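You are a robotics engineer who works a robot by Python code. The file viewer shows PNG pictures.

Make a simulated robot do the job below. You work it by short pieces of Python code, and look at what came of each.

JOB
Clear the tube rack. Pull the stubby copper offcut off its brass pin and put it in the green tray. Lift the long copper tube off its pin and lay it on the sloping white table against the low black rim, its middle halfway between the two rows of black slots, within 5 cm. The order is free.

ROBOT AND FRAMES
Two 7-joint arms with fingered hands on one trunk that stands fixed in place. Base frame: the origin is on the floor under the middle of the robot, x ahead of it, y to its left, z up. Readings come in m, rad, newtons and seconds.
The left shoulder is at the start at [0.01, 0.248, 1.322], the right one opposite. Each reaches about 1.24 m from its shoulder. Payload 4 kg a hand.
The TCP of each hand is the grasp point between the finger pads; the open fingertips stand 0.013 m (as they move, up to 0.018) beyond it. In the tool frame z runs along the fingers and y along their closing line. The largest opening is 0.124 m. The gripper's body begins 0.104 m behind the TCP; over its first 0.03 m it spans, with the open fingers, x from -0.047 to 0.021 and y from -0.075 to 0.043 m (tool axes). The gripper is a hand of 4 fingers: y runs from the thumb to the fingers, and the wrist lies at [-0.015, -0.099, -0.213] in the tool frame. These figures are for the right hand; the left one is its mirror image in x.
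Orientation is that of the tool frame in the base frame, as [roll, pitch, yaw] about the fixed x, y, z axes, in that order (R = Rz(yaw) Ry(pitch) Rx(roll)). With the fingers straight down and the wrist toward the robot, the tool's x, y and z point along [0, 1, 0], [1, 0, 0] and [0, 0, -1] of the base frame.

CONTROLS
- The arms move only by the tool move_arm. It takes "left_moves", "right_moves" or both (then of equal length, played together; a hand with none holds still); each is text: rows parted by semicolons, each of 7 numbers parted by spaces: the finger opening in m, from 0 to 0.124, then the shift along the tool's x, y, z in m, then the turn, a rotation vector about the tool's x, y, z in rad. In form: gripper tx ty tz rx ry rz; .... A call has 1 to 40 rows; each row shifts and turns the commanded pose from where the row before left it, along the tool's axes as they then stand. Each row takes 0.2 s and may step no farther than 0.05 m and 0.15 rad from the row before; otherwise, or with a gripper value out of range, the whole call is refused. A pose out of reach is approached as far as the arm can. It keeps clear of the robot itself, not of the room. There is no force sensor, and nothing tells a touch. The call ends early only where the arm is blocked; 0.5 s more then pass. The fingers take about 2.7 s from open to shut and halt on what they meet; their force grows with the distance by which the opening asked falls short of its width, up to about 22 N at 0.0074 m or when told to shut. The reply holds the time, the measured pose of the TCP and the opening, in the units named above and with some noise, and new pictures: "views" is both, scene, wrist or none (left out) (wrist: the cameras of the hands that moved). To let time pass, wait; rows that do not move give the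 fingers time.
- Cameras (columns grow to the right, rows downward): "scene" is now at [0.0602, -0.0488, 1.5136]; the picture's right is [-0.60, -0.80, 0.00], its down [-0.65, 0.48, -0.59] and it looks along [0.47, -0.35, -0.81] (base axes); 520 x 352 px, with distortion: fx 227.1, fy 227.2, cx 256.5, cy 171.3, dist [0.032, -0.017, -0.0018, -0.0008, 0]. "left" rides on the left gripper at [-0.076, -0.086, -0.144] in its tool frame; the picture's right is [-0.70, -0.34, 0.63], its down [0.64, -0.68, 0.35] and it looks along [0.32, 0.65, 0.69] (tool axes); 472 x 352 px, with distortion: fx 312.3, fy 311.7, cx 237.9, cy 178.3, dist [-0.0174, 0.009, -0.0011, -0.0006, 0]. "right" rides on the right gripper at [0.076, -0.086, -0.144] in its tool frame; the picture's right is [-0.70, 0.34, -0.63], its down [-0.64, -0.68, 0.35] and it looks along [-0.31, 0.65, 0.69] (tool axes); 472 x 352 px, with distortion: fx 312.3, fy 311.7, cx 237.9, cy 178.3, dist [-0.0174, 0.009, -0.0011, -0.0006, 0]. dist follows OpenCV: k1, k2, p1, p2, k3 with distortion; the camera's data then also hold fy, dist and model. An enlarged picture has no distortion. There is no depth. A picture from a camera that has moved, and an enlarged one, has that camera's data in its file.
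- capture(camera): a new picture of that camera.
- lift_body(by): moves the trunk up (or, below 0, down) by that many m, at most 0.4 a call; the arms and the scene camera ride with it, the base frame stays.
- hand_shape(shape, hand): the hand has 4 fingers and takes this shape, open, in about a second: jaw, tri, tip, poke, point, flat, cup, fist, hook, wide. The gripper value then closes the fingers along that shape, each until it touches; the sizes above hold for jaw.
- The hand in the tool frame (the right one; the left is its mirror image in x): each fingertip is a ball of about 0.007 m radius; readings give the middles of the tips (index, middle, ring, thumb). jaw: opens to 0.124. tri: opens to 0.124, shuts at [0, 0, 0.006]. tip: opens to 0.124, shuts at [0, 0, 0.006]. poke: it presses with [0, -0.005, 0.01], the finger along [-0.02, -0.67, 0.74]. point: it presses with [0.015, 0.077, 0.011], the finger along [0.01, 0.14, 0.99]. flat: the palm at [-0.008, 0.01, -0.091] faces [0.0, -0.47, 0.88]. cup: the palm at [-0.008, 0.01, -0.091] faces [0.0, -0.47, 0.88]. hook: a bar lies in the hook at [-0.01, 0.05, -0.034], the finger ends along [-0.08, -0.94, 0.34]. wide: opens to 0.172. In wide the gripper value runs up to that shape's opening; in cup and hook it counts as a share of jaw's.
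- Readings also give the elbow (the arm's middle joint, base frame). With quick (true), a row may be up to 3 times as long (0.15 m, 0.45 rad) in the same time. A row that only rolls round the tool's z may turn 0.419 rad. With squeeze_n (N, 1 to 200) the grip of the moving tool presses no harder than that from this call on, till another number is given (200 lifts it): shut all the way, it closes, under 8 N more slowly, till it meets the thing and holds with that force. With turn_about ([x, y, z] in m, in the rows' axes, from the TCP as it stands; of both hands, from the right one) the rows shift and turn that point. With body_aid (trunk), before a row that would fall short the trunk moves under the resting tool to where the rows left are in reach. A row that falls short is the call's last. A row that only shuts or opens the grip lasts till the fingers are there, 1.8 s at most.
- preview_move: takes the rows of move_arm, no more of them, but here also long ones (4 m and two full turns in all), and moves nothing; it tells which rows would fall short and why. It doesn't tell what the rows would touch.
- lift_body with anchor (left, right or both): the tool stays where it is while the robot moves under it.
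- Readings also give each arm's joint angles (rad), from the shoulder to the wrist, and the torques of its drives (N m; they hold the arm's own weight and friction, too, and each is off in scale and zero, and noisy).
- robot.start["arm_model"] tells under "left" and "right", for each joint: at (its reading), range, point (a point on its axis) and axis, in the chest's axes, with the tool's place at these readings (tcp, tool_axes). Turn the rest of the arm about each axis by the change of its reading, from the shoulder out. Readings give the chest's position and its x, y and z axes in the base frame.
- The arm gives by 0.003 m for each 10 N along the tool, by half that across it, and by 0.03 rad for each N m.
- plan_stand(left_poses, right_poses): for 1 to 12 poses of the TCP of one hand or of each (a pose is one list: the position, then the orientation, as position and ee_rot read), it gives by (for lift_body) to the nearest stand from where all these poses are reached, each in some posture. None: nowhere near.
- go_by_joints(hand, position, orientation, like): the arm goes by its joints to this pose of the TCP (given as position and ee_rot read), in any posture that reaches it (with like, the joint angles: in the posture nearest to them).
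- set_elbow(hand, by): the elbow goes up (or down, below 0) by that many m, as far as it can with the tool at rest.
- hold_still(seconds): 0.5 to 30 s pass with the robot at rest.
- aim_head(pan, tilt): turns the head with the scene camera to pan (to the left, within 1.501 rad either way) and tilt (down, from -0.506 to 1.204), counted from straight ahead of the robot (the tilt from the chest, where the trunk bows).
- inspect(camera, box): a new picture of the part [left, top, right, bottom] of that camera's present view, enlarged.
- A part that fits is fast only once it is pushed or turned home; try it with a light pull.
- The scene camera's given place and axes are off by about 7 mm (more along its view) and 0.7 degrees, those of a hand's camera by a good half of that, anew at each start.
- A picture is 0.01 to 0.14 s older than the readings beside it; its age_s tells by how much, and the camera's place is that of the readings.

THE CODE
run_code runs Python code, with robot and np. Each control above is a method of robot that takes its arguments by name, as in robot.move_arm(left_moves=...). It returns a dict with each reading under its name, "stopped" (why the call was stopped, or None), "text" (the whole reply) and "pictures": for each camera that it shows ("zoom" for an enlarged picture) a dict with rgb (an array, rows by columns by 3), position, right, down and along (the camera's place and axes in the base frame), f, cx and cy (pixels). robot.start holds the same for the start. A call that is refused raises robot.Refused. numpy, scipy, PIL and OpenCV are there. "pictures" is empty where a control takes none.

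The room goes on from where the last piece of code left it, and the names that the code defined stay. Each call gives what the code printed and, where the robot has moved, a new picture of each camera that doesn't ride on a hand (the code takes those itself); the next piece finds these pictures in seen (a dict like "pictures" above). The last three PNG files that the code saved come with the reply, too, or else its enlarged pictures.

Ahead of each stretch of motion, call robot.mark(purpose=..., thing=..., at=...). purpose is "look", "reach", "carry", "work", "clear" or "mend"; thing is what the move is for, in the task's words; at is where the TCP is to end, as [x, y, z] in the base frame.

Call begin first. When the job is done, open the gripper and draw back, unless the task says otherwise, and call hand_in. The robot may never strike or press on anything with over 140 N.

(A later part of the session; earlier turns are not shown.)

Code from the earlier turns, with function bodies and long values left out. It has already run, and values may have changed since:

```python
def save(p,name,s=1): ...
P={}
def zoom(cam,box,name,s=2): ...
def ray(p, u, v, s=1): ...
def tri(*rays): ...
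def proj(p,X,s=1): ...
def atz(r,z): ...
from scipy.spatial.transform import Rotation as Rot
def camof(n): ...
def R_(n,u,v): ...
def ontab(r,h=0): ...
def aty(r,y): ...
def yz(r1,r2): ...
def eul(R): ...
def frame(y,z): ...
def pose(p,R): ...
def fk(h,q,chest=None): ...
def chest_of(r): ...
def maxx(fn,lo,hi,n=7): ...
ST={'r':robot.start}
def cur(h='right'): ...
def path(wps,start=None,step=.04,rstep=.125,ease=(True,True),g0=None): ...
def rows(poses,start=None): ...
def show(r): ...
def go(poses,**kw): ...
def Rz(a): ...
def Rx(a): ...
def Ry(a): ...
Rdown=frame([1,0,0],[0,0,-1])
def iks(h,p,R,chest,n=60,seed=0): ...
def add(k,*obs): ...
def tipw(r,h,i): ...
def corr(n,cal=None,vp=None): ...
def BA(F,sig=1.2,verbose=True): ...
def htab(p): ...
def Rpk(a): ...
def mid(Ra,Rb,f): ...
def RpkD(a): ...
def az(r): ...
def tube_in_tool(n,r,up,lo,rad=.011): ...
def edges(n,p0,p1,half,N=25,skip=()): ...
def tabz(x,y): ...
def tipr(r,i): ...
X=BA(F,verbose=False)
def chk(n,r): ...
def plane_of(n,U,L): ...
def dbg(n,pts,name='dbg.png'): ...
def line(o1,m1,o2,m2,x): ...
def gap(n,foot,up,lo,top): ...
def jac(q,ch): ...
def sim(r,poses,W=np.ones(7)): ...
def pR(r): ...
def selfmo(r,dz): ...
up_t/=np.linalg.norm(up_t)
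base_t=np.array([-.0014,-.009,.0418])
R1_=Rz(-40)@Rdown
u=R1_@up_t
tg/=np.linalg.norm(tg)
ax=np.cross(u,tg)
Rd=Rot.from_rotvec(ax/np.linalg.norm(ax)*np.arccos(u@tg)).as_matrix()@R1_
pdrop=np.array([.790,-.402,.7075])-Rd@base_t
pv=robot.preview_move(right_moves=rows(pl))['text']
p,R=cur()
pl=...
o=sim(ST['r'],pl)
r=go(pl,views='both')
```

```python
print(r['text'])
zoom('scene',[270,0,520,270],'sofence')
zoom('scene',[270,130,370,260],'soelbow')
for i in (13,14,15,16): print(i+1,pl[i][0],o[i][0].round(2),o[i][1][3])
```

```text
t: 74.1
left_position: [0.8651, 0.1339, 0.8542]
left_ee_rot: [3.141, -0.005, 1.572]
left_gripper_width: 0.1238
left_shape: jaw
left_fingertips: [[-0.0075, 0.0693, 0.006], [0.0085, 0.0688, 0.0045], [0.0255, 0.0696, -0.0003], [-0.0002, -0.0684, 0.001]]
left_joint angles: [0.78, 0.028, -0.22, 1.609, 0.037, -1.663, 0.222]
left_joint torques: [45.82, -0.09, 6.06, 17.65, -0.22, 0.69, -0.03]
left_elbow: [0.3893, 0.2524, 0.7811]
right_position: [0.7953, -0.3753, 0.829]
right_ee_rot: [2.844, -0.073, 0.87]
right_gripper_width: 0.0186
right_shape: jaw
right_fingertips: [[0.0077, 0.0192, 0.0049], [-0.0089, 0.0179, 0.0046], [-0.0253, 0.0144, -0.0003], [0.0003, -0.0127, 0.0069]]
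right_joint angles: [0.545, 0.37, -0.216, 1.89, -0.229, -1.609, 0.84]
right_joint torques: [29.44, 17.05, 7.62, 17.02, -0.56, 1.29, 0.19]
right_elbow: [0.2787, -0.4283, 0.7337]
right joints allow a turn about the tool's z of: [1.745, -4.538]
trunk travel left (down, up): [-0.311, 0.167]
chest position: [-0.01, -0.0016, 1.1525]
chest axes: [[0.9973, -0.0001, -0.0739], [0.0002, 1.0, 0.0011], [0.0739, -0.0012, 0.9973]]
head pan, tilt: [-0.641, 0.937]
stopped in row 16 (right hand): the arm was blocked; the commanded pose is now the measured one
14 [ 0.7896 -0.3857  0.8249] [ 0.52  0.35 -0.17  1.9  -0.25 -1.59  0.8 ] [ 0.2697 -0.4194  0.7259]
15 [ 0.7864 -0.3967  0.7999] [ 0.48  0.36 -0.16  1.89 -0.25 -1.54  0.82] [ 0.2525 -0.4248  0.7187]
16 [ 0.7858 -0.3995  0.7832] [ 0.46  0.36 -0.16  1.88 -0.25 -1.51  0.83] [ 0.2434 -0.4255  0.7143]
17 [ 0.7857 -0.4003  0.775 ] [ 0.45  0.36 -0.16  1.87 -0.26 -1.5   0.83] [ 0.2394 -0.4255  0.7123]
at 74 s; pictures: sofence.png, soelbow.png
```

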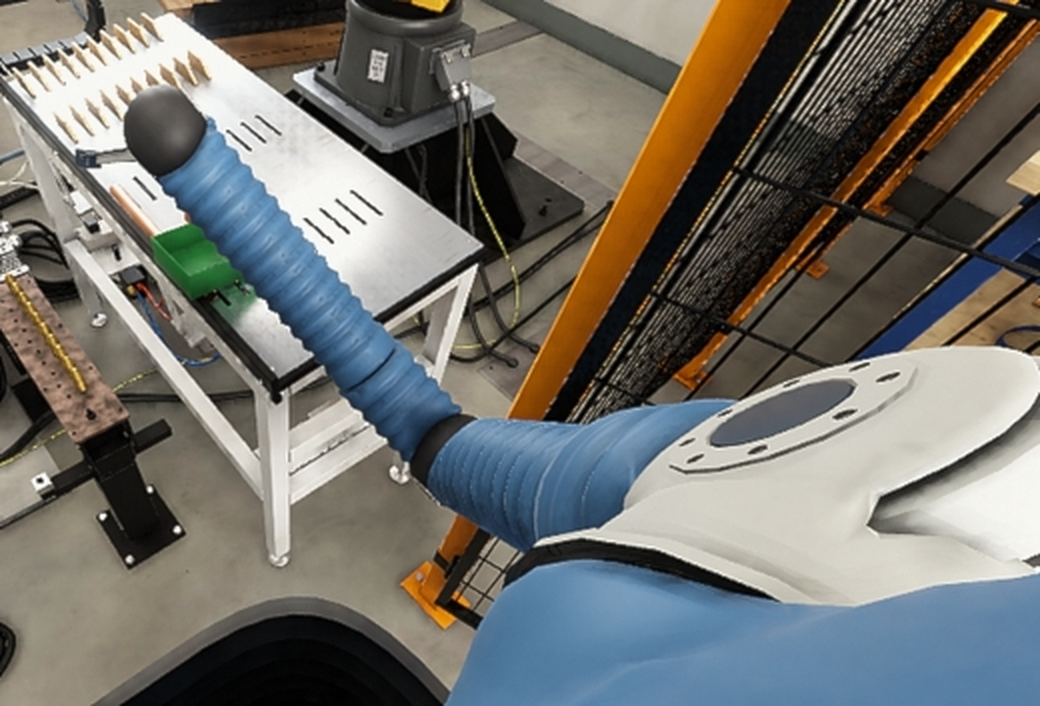

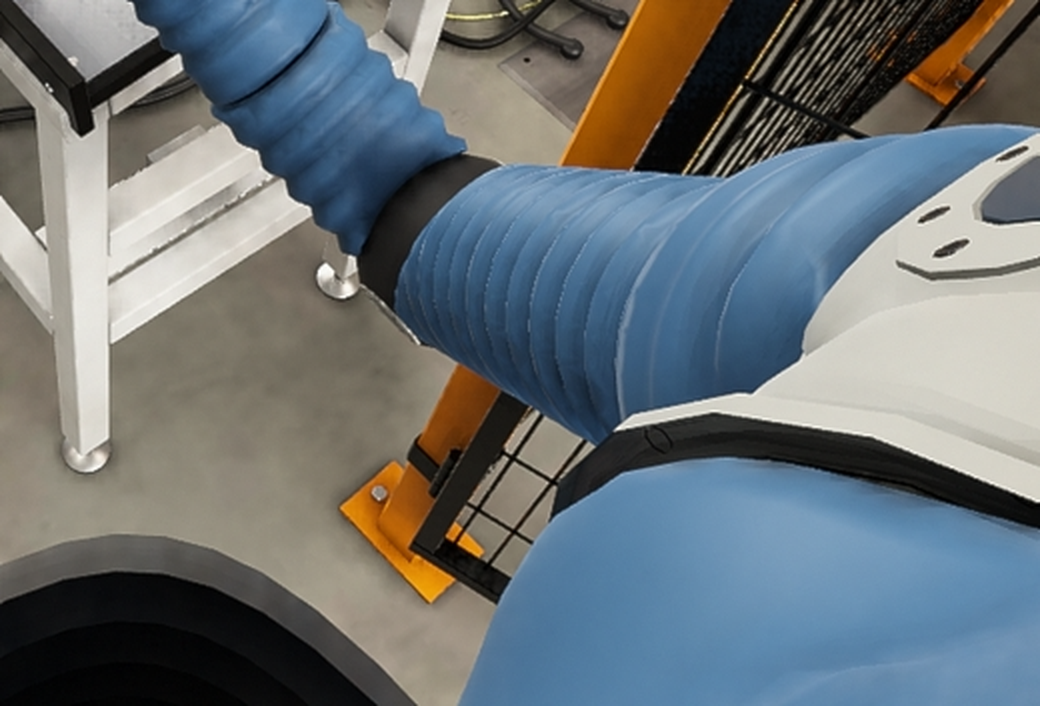

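```python
for n,pts in [('s0fence',[(748,28),(677,238),(617,343)]),('sofence',[(735,170),(652,295),(596,378)]),('soelbow',[(745,85),(505,455),(470,503),(415,550)])]:
    for uv in pts:
        o_,d=R_(n,*uv); h=np.hypot(*d[:2]); print(n,uv,o_,'az',round(az((o_,d)),1),'slope',round(d[2]/h,3))
print(tri(R_('s0fence',617,343),R_('sofence',652,295)),tri(R_('s0fence',677,238),R_('sofence',735,170)),tri(R_('s0fence',617,343),R_('sofence',735,170)))
for dz in (-.015,-.022,-.026,-.03):
    r2=selfmo(ST['r'],dz); oo=sim(r2,path([(pdrop,Rd,0)])); print('   end',oo[-1][0].round(2),oo[-1][1][3])
```

```text
s0fence (748, 28) [ 0.0614 -0.0452  1.512 ] az -68.9 slope -0.28
s0fence (677, 238) [ 0.0614 -0.0452  1.512 ] az -71.4 slope -0.558
s0fence (617, 343) [ 0.0614 -0.0452  1.512 ] az -71.1 slope -0.785
sofence (735, 170) [ 0.0885 -0.0448  1.338 ] az -74.5 slope -0.463
sofence (652, 295) [ 0.0885 -0.0448  1.338 ] az -74.5 slope -0.696
sofence (596, 378) [ 0.0885 -0.0448  1.338 ] az -74.3 slope -0.921
soelbow (745, 85) [ 0.0885 -0.0448  1.338 ] az -74.4 slope -0.926
soelbow (505, 455) [ 0.0885 -0.0448  1.338 ] az -74.6 slope -1.849
soelbow (470, 503) [ 0.0885 -0.0448  1.338 ] az -74.3 slope -2.07
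soelbow (415, 550) [ 0.0885 -0.0448  1.338 ] az -72.1 slope -2.386
(array([ 0.4649, -1.3026,  0.4489]), [0.03242812358685686, 0.032428123586856934]) (array([ 0.4883, -1.3935,  0.7042]), [0.03017646595745073, 0.0301764659574509]) (array([ 0.2291, -0.5433,  1.0986]), [0.002536419366927032, 0.0025364193669269973])
-0.015 2.3540288618269903e-29 [ 0.53  0.29 -0.14  1.89 -0.29 -1.59  0.75] [ 0.2782 -0.3902  0.7201]
   end [ 0.42  0.31 -0.13  1.85 -0.3  -1.44  0.81] [ 0.2273 -0.4027  0.698 ]
-0.022 1.2634679443527173e-22 [ 0.52  0.24 -0.1   1.89 -0.33 -1.57  0.7 ] [ 0.2783 -0.3667  0.7131]
   end [ 0.41  0.26 -0.08  1.85 -0.33 -1.43  0.76] [ 0.2272 -0.379   0.6905]
-0.026 9.777463047963827e-19 [ 0.52  0.2  -0.07  1.89 -0.35 -1.56  0.67] [ 0.2785 -0.3501  0.7091]
   end [ 0.41  0.23 -0.05  1.85 -0.35 -1.41  0.72] [ 0.2275 -0.3623  0.6862]
-0.03 6.35749635595558e-26 [ 0.52  0.16 -0.04  1.89 -0.38 -1.54  0.62] [ 0.2791 -0.3291  0.7051]
   end [ 0.41  0.18 -0.02  1.85 -0.38 -1.4   0.67] [ 0.2282 -0.3411  0.6819]
at 74 s; pictures: none, as the robot has not moved
```

```python
print('elbow px',proj(corr('soelbow'),ST['r']['right_elbow'],2))
print('tray FL',tri(R_('ro',134,497),R_('sohand',296,333)),'was',X['trayFL'])
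robot.mark(purpose='mend',thing='stubby copper offcut',at=list(cur()[0]))
r=robot.set_elbow(hand='right',by=-.03); show(r)
if r['right_elbow'][1]>-.365:
    robot.mark(purpose='carry',thing='stubby copper offcut',at=list(pdrop))
    pl=path([(pdrop+[0,.003,.045],Rd,0),(pdrop+[0,0,.008],Rd,0)],step=.022)
    r=go(pl,views='both'); print(r['right_fingertips'])
    P['rp']=r['pictures']['right']; save(P['rp'],'rp.png',2)
    zoom('right',[100,190,300,340],'rpz')
    zoom('scene',[175,55,255,130],'sphand')
```

```text
elbow px [460.0615 256.3674]
tray FL (array([ 0.8412, -0.3228,  0.7507]), [0.0004551982005368958, 0.00045519820053675346]) was [ 0.8394 -0.319   0.748 ]
t 75.3 stopped None
  right_position [0.7954, -0.3752, 0.8289]
  right_ee_rot [2.844, -0.076, 0.867]
  right_gripper_width 0.0186
  right_joint angles [0.517, 0.176, -0.052, 1.89, -0.365, -1.546, 0.642]
  right_joint torques [29.5, 10.33, 2.7, 17.67, -0.49, 1.41, 0.2]
  right_elbow [0.2788, -0.3389, 0.7075]
  chest position [-0.0101, -0.0012, 1.1528]
t 77.6 stopped None
  right_position [0.7845, -0.3981, 0.7567]
  right_ee_rot [2.827, -0.066, 0.87]
  right_gripper_width 0.0186
  right_joint angles [0.415, 0.223, -0.054, 1.859, -0.353, -1.426, 0.714]
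  right_joint torques [27.61, 12.93, 3.39, 19.42, -0.53, 1.08, 0.2]
  right_elbow [0.2297, -0.3615, 0.6856]
  chest position [-0.0102, -0.0014, 1.1523]
  err [-0.0012  0.0022 -0.0013] [-0.0015  0.0016  0.0009]
[[0.0079, 0.0185, 0.0055], [-0.0089, 0.0179, 0.0046], [-0.0253, 0.0144, -0.0003], [-0.0003, -0.0142, 0.0079]]
at 78 s; pictures: scene, rp.png, rpz.png, sphand.png
```

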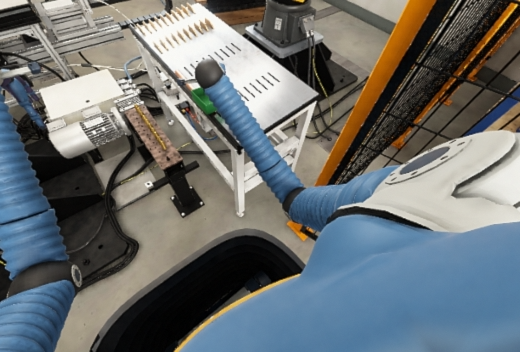

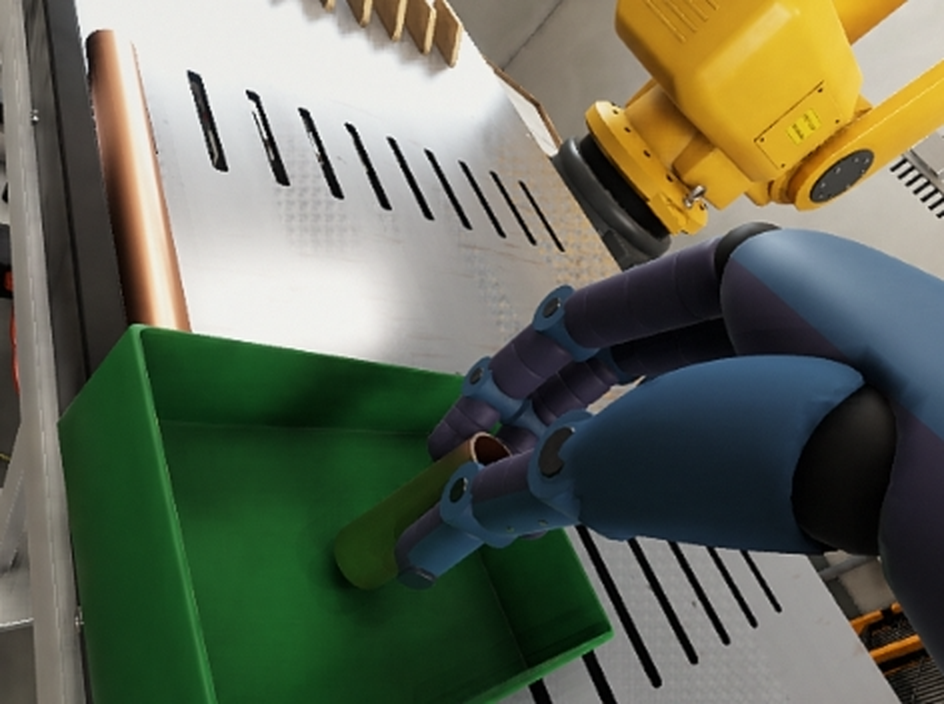

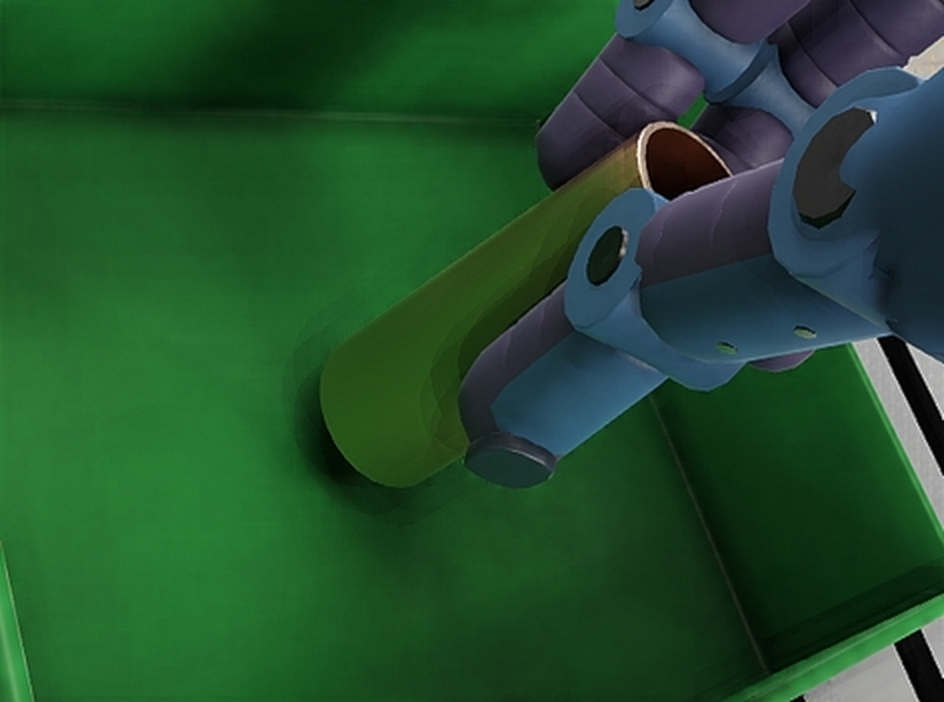

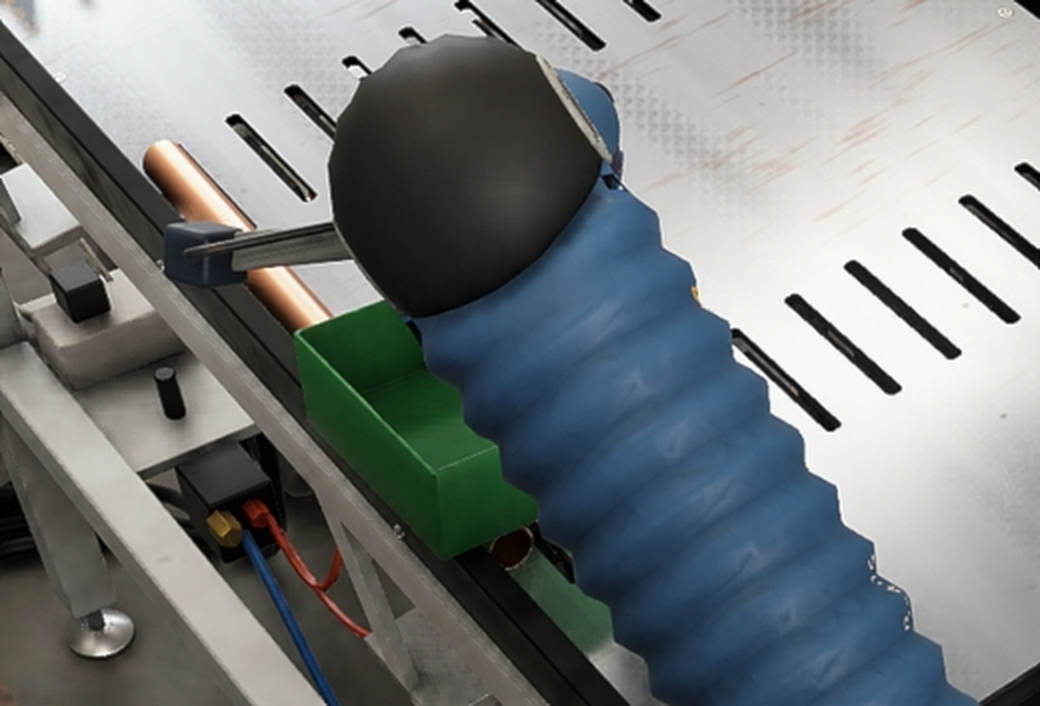

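```python
p,R=cur()
q=p+[.004,-.002,-.0065]
r=go([(p+[.002,-.001,-.004],R,0),(q,R,0),(q,R,.036)],views='none')
pend=np.array([.83,-.35,.90])
robot.mark(purpose='clear',thing='stubby copper offcut',at=list(pend))
p,R=cur()
pl=path([(p+[0,0,.045],R,.038),(pend,R,.08)],g0=.036,step=.035)
print([a[1][3].round(3) for a in sim(ST['r'],pl)][::2])
r=go(pl,views='both')
P['rq']=r['pictures']['right']; save(P['rq'],'rq.png',2)
zoom('scene',[165,50,275,135],'sqtab')
zoom('right',[0,150,300,352],'rqz')
```

```text
t 79.4 stopped None
  right_position [0.7896, -0.3997, 0.7512]
  right_ee_rot [2.827, -0.066, 0.87]
  right_gripper_width 0.0353
  right_joint angles [0.415, 0.223, -0.052, 1.843, -0.353, -1.41, 0.717]
  right_joint torques [27.65, 12.91, 3.41, 18.93, -0.53, 1.22, 0.2]
  right_elbow [0.2303, -0.3615, 0.6897]
  chest position [-0.0102, -0.0014, 1.1523]
  err [0.0011 0.0004 0.001 ] [0. 0. 0.]
[array([ 0.237, -0.362,  0.69 ]), array([ 0.266, -0.363,  0.705]), array([ 0.31 , -0.35 ,  0.729]), array([ 0.336, -0.338,  0.745])]
t 81.5 stopped None
  right_position [0.8297, -0.3498, 0.9014]
  right_ee_rot [2.827, -0.066, 0.87]
  right_gripper_width 0.077
  right_joint angles [0.667, 0.197, -0.131, 1.841, -0.361, -1.648, 0.654]
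  right_joint torques [33.05, 7.28, 2.81, 15.64, -0.55, 1.39, 0.16]
  right_elbow [0.3433, -0.3468, 0.7475]
  chest position [-0.0098, -0.0011, 1.1527]
  err [-0.0003  0.0002  0.0014] [ 0.  0. -0.]
at 81 s; pictures: scene, rq.png, sqtab.png, rqz.png
```

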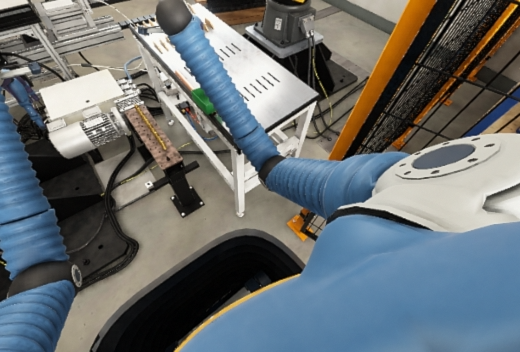

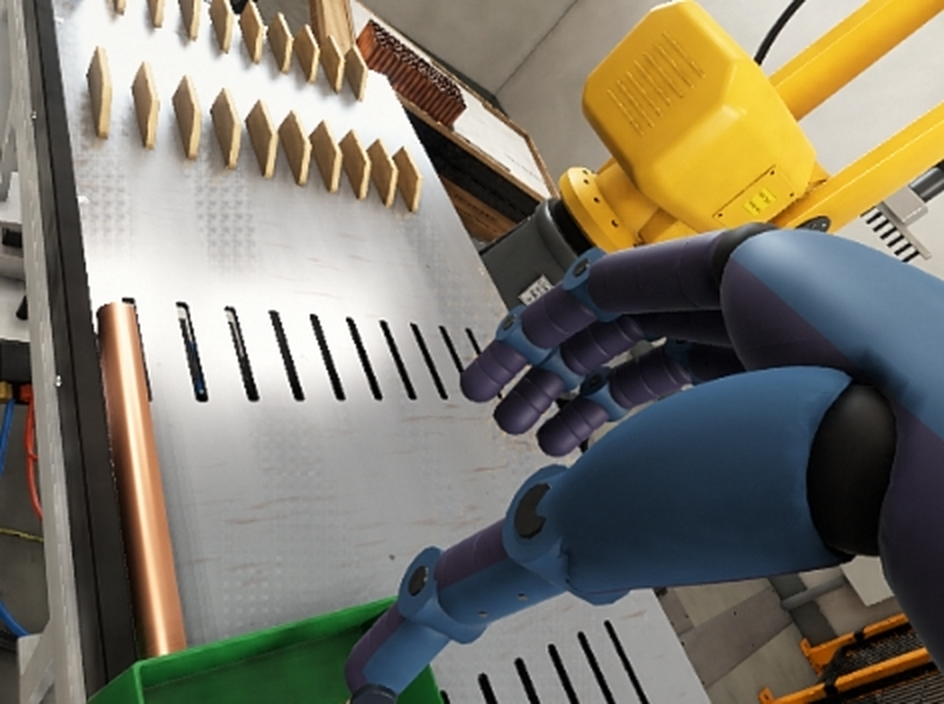

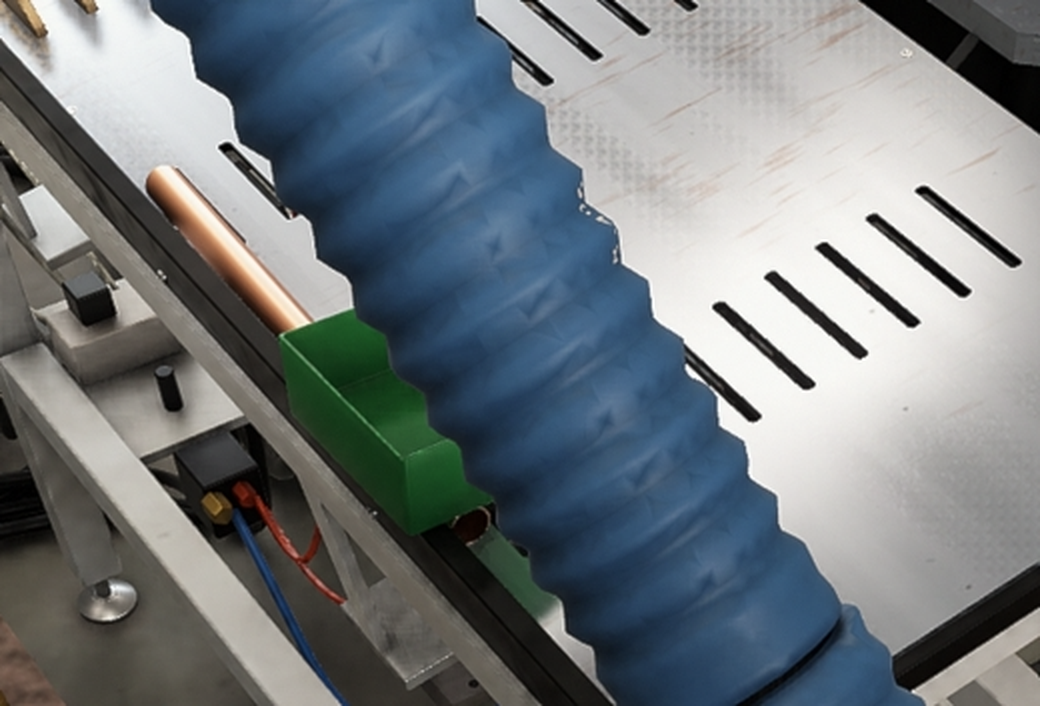

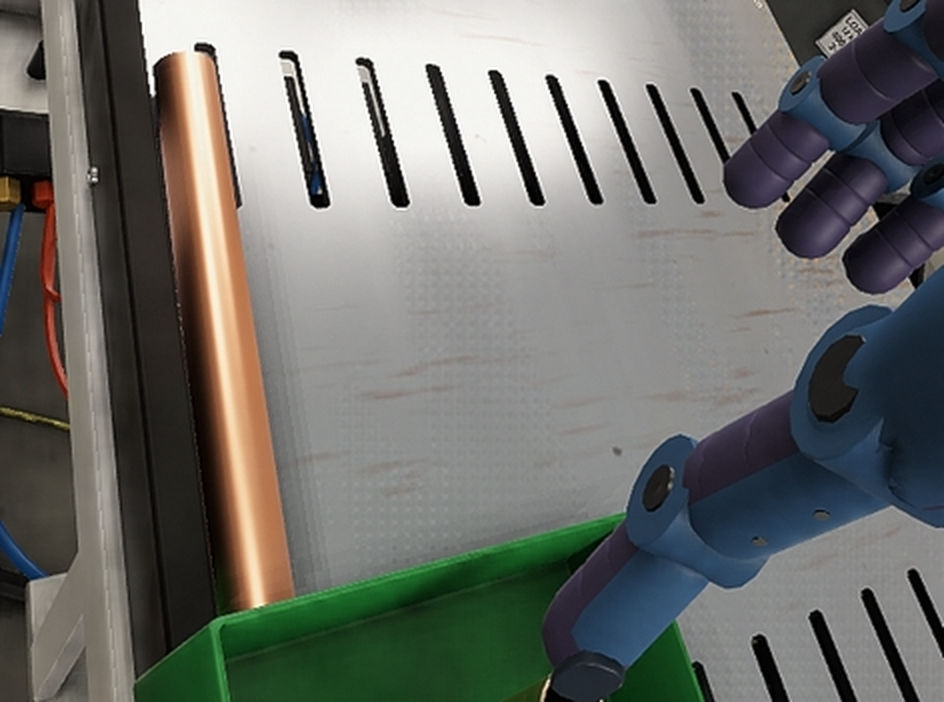

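```python
zoom('right',[140,310,220,352],'rqo')
print('offcut top expected at',proj(corr('rqo'),[.794,-.405,.765],2),'base',proj(corr('rqo'),[.794,-.402,.706],2))
print('far end',ontab(R_('rqz',184,66),.011),ontab(R_('sqtab',162,182),.011),'near end',ontab(R_('sqtab',471,523),.011))
print('slots far row',ontab(R_('rqz',288,55)),ontab(R_('rqz',320,204)),'near row',ontab(R_('sqtab',722,306)),ontab(R_('sqtab',754,417)))
print('tray FL',tri(R_('rqz',218,621),R_('sqtab',283,336)),X['trayFL'],'NL',atz(R_('sqtab',406,458),.750),X['trayNL'])
zoom('right',[30,135,100,200],'rqt')
```

```text
offcut top expected at [500.0188 712.3019] base [ 50.3836 944.1247]
far end [ 1.067  -0.3606  0.6937] [ 1.0685 -0.3591  0.6935] near end [ 0.7385 -0.3564  0.6928]
slots far row [ 1.0877 -0.4077  0.6887] [ 1.0077 -0.4078  0.6886] near row [ 0.7916 -0.5434  0.7056] [ 0.7154 -0.5086  0.7011]
tray FL (array([ 0.8414, -0.3238,  0.7496]), [0.0006181306801496418, 0.0006181306801498984]) [ 0.8394 -0.319   0.748 ] NL [ 0.7337 -0.3269  0.75  ] [ 0.7329 -0.3242  0.7477]
at 81 s; pictures: rqo.png, rqt.png
```

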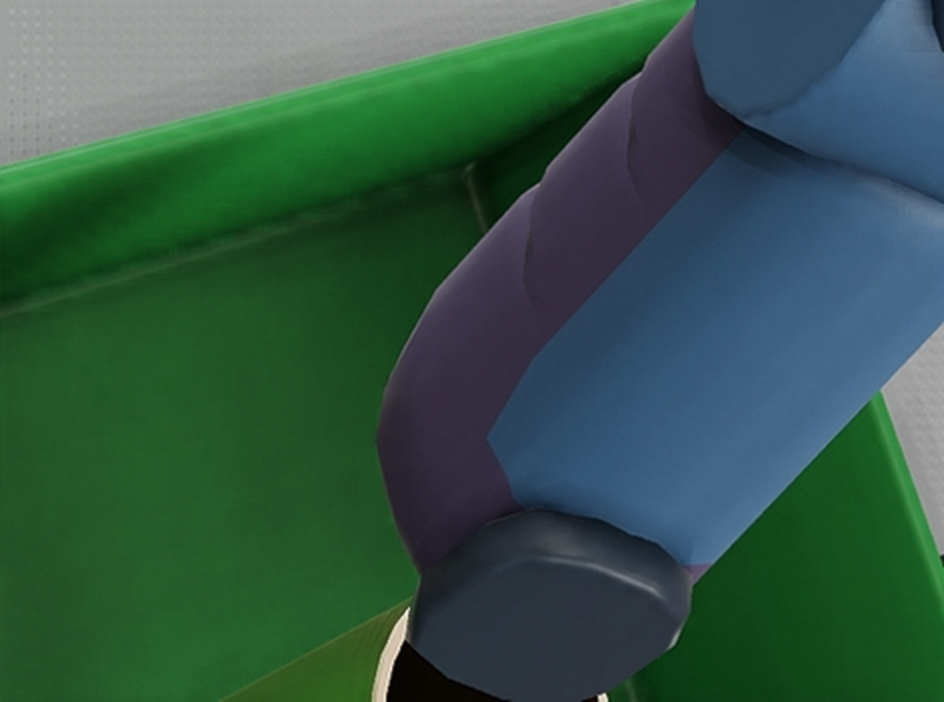

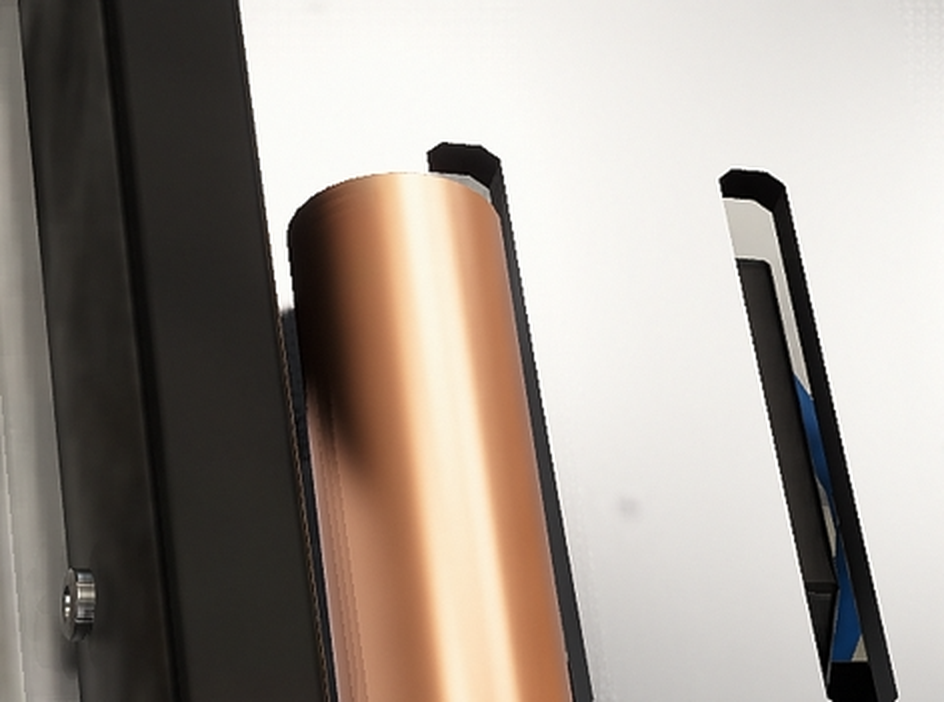

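Request:
hand_in()

```text
Handed in.
```

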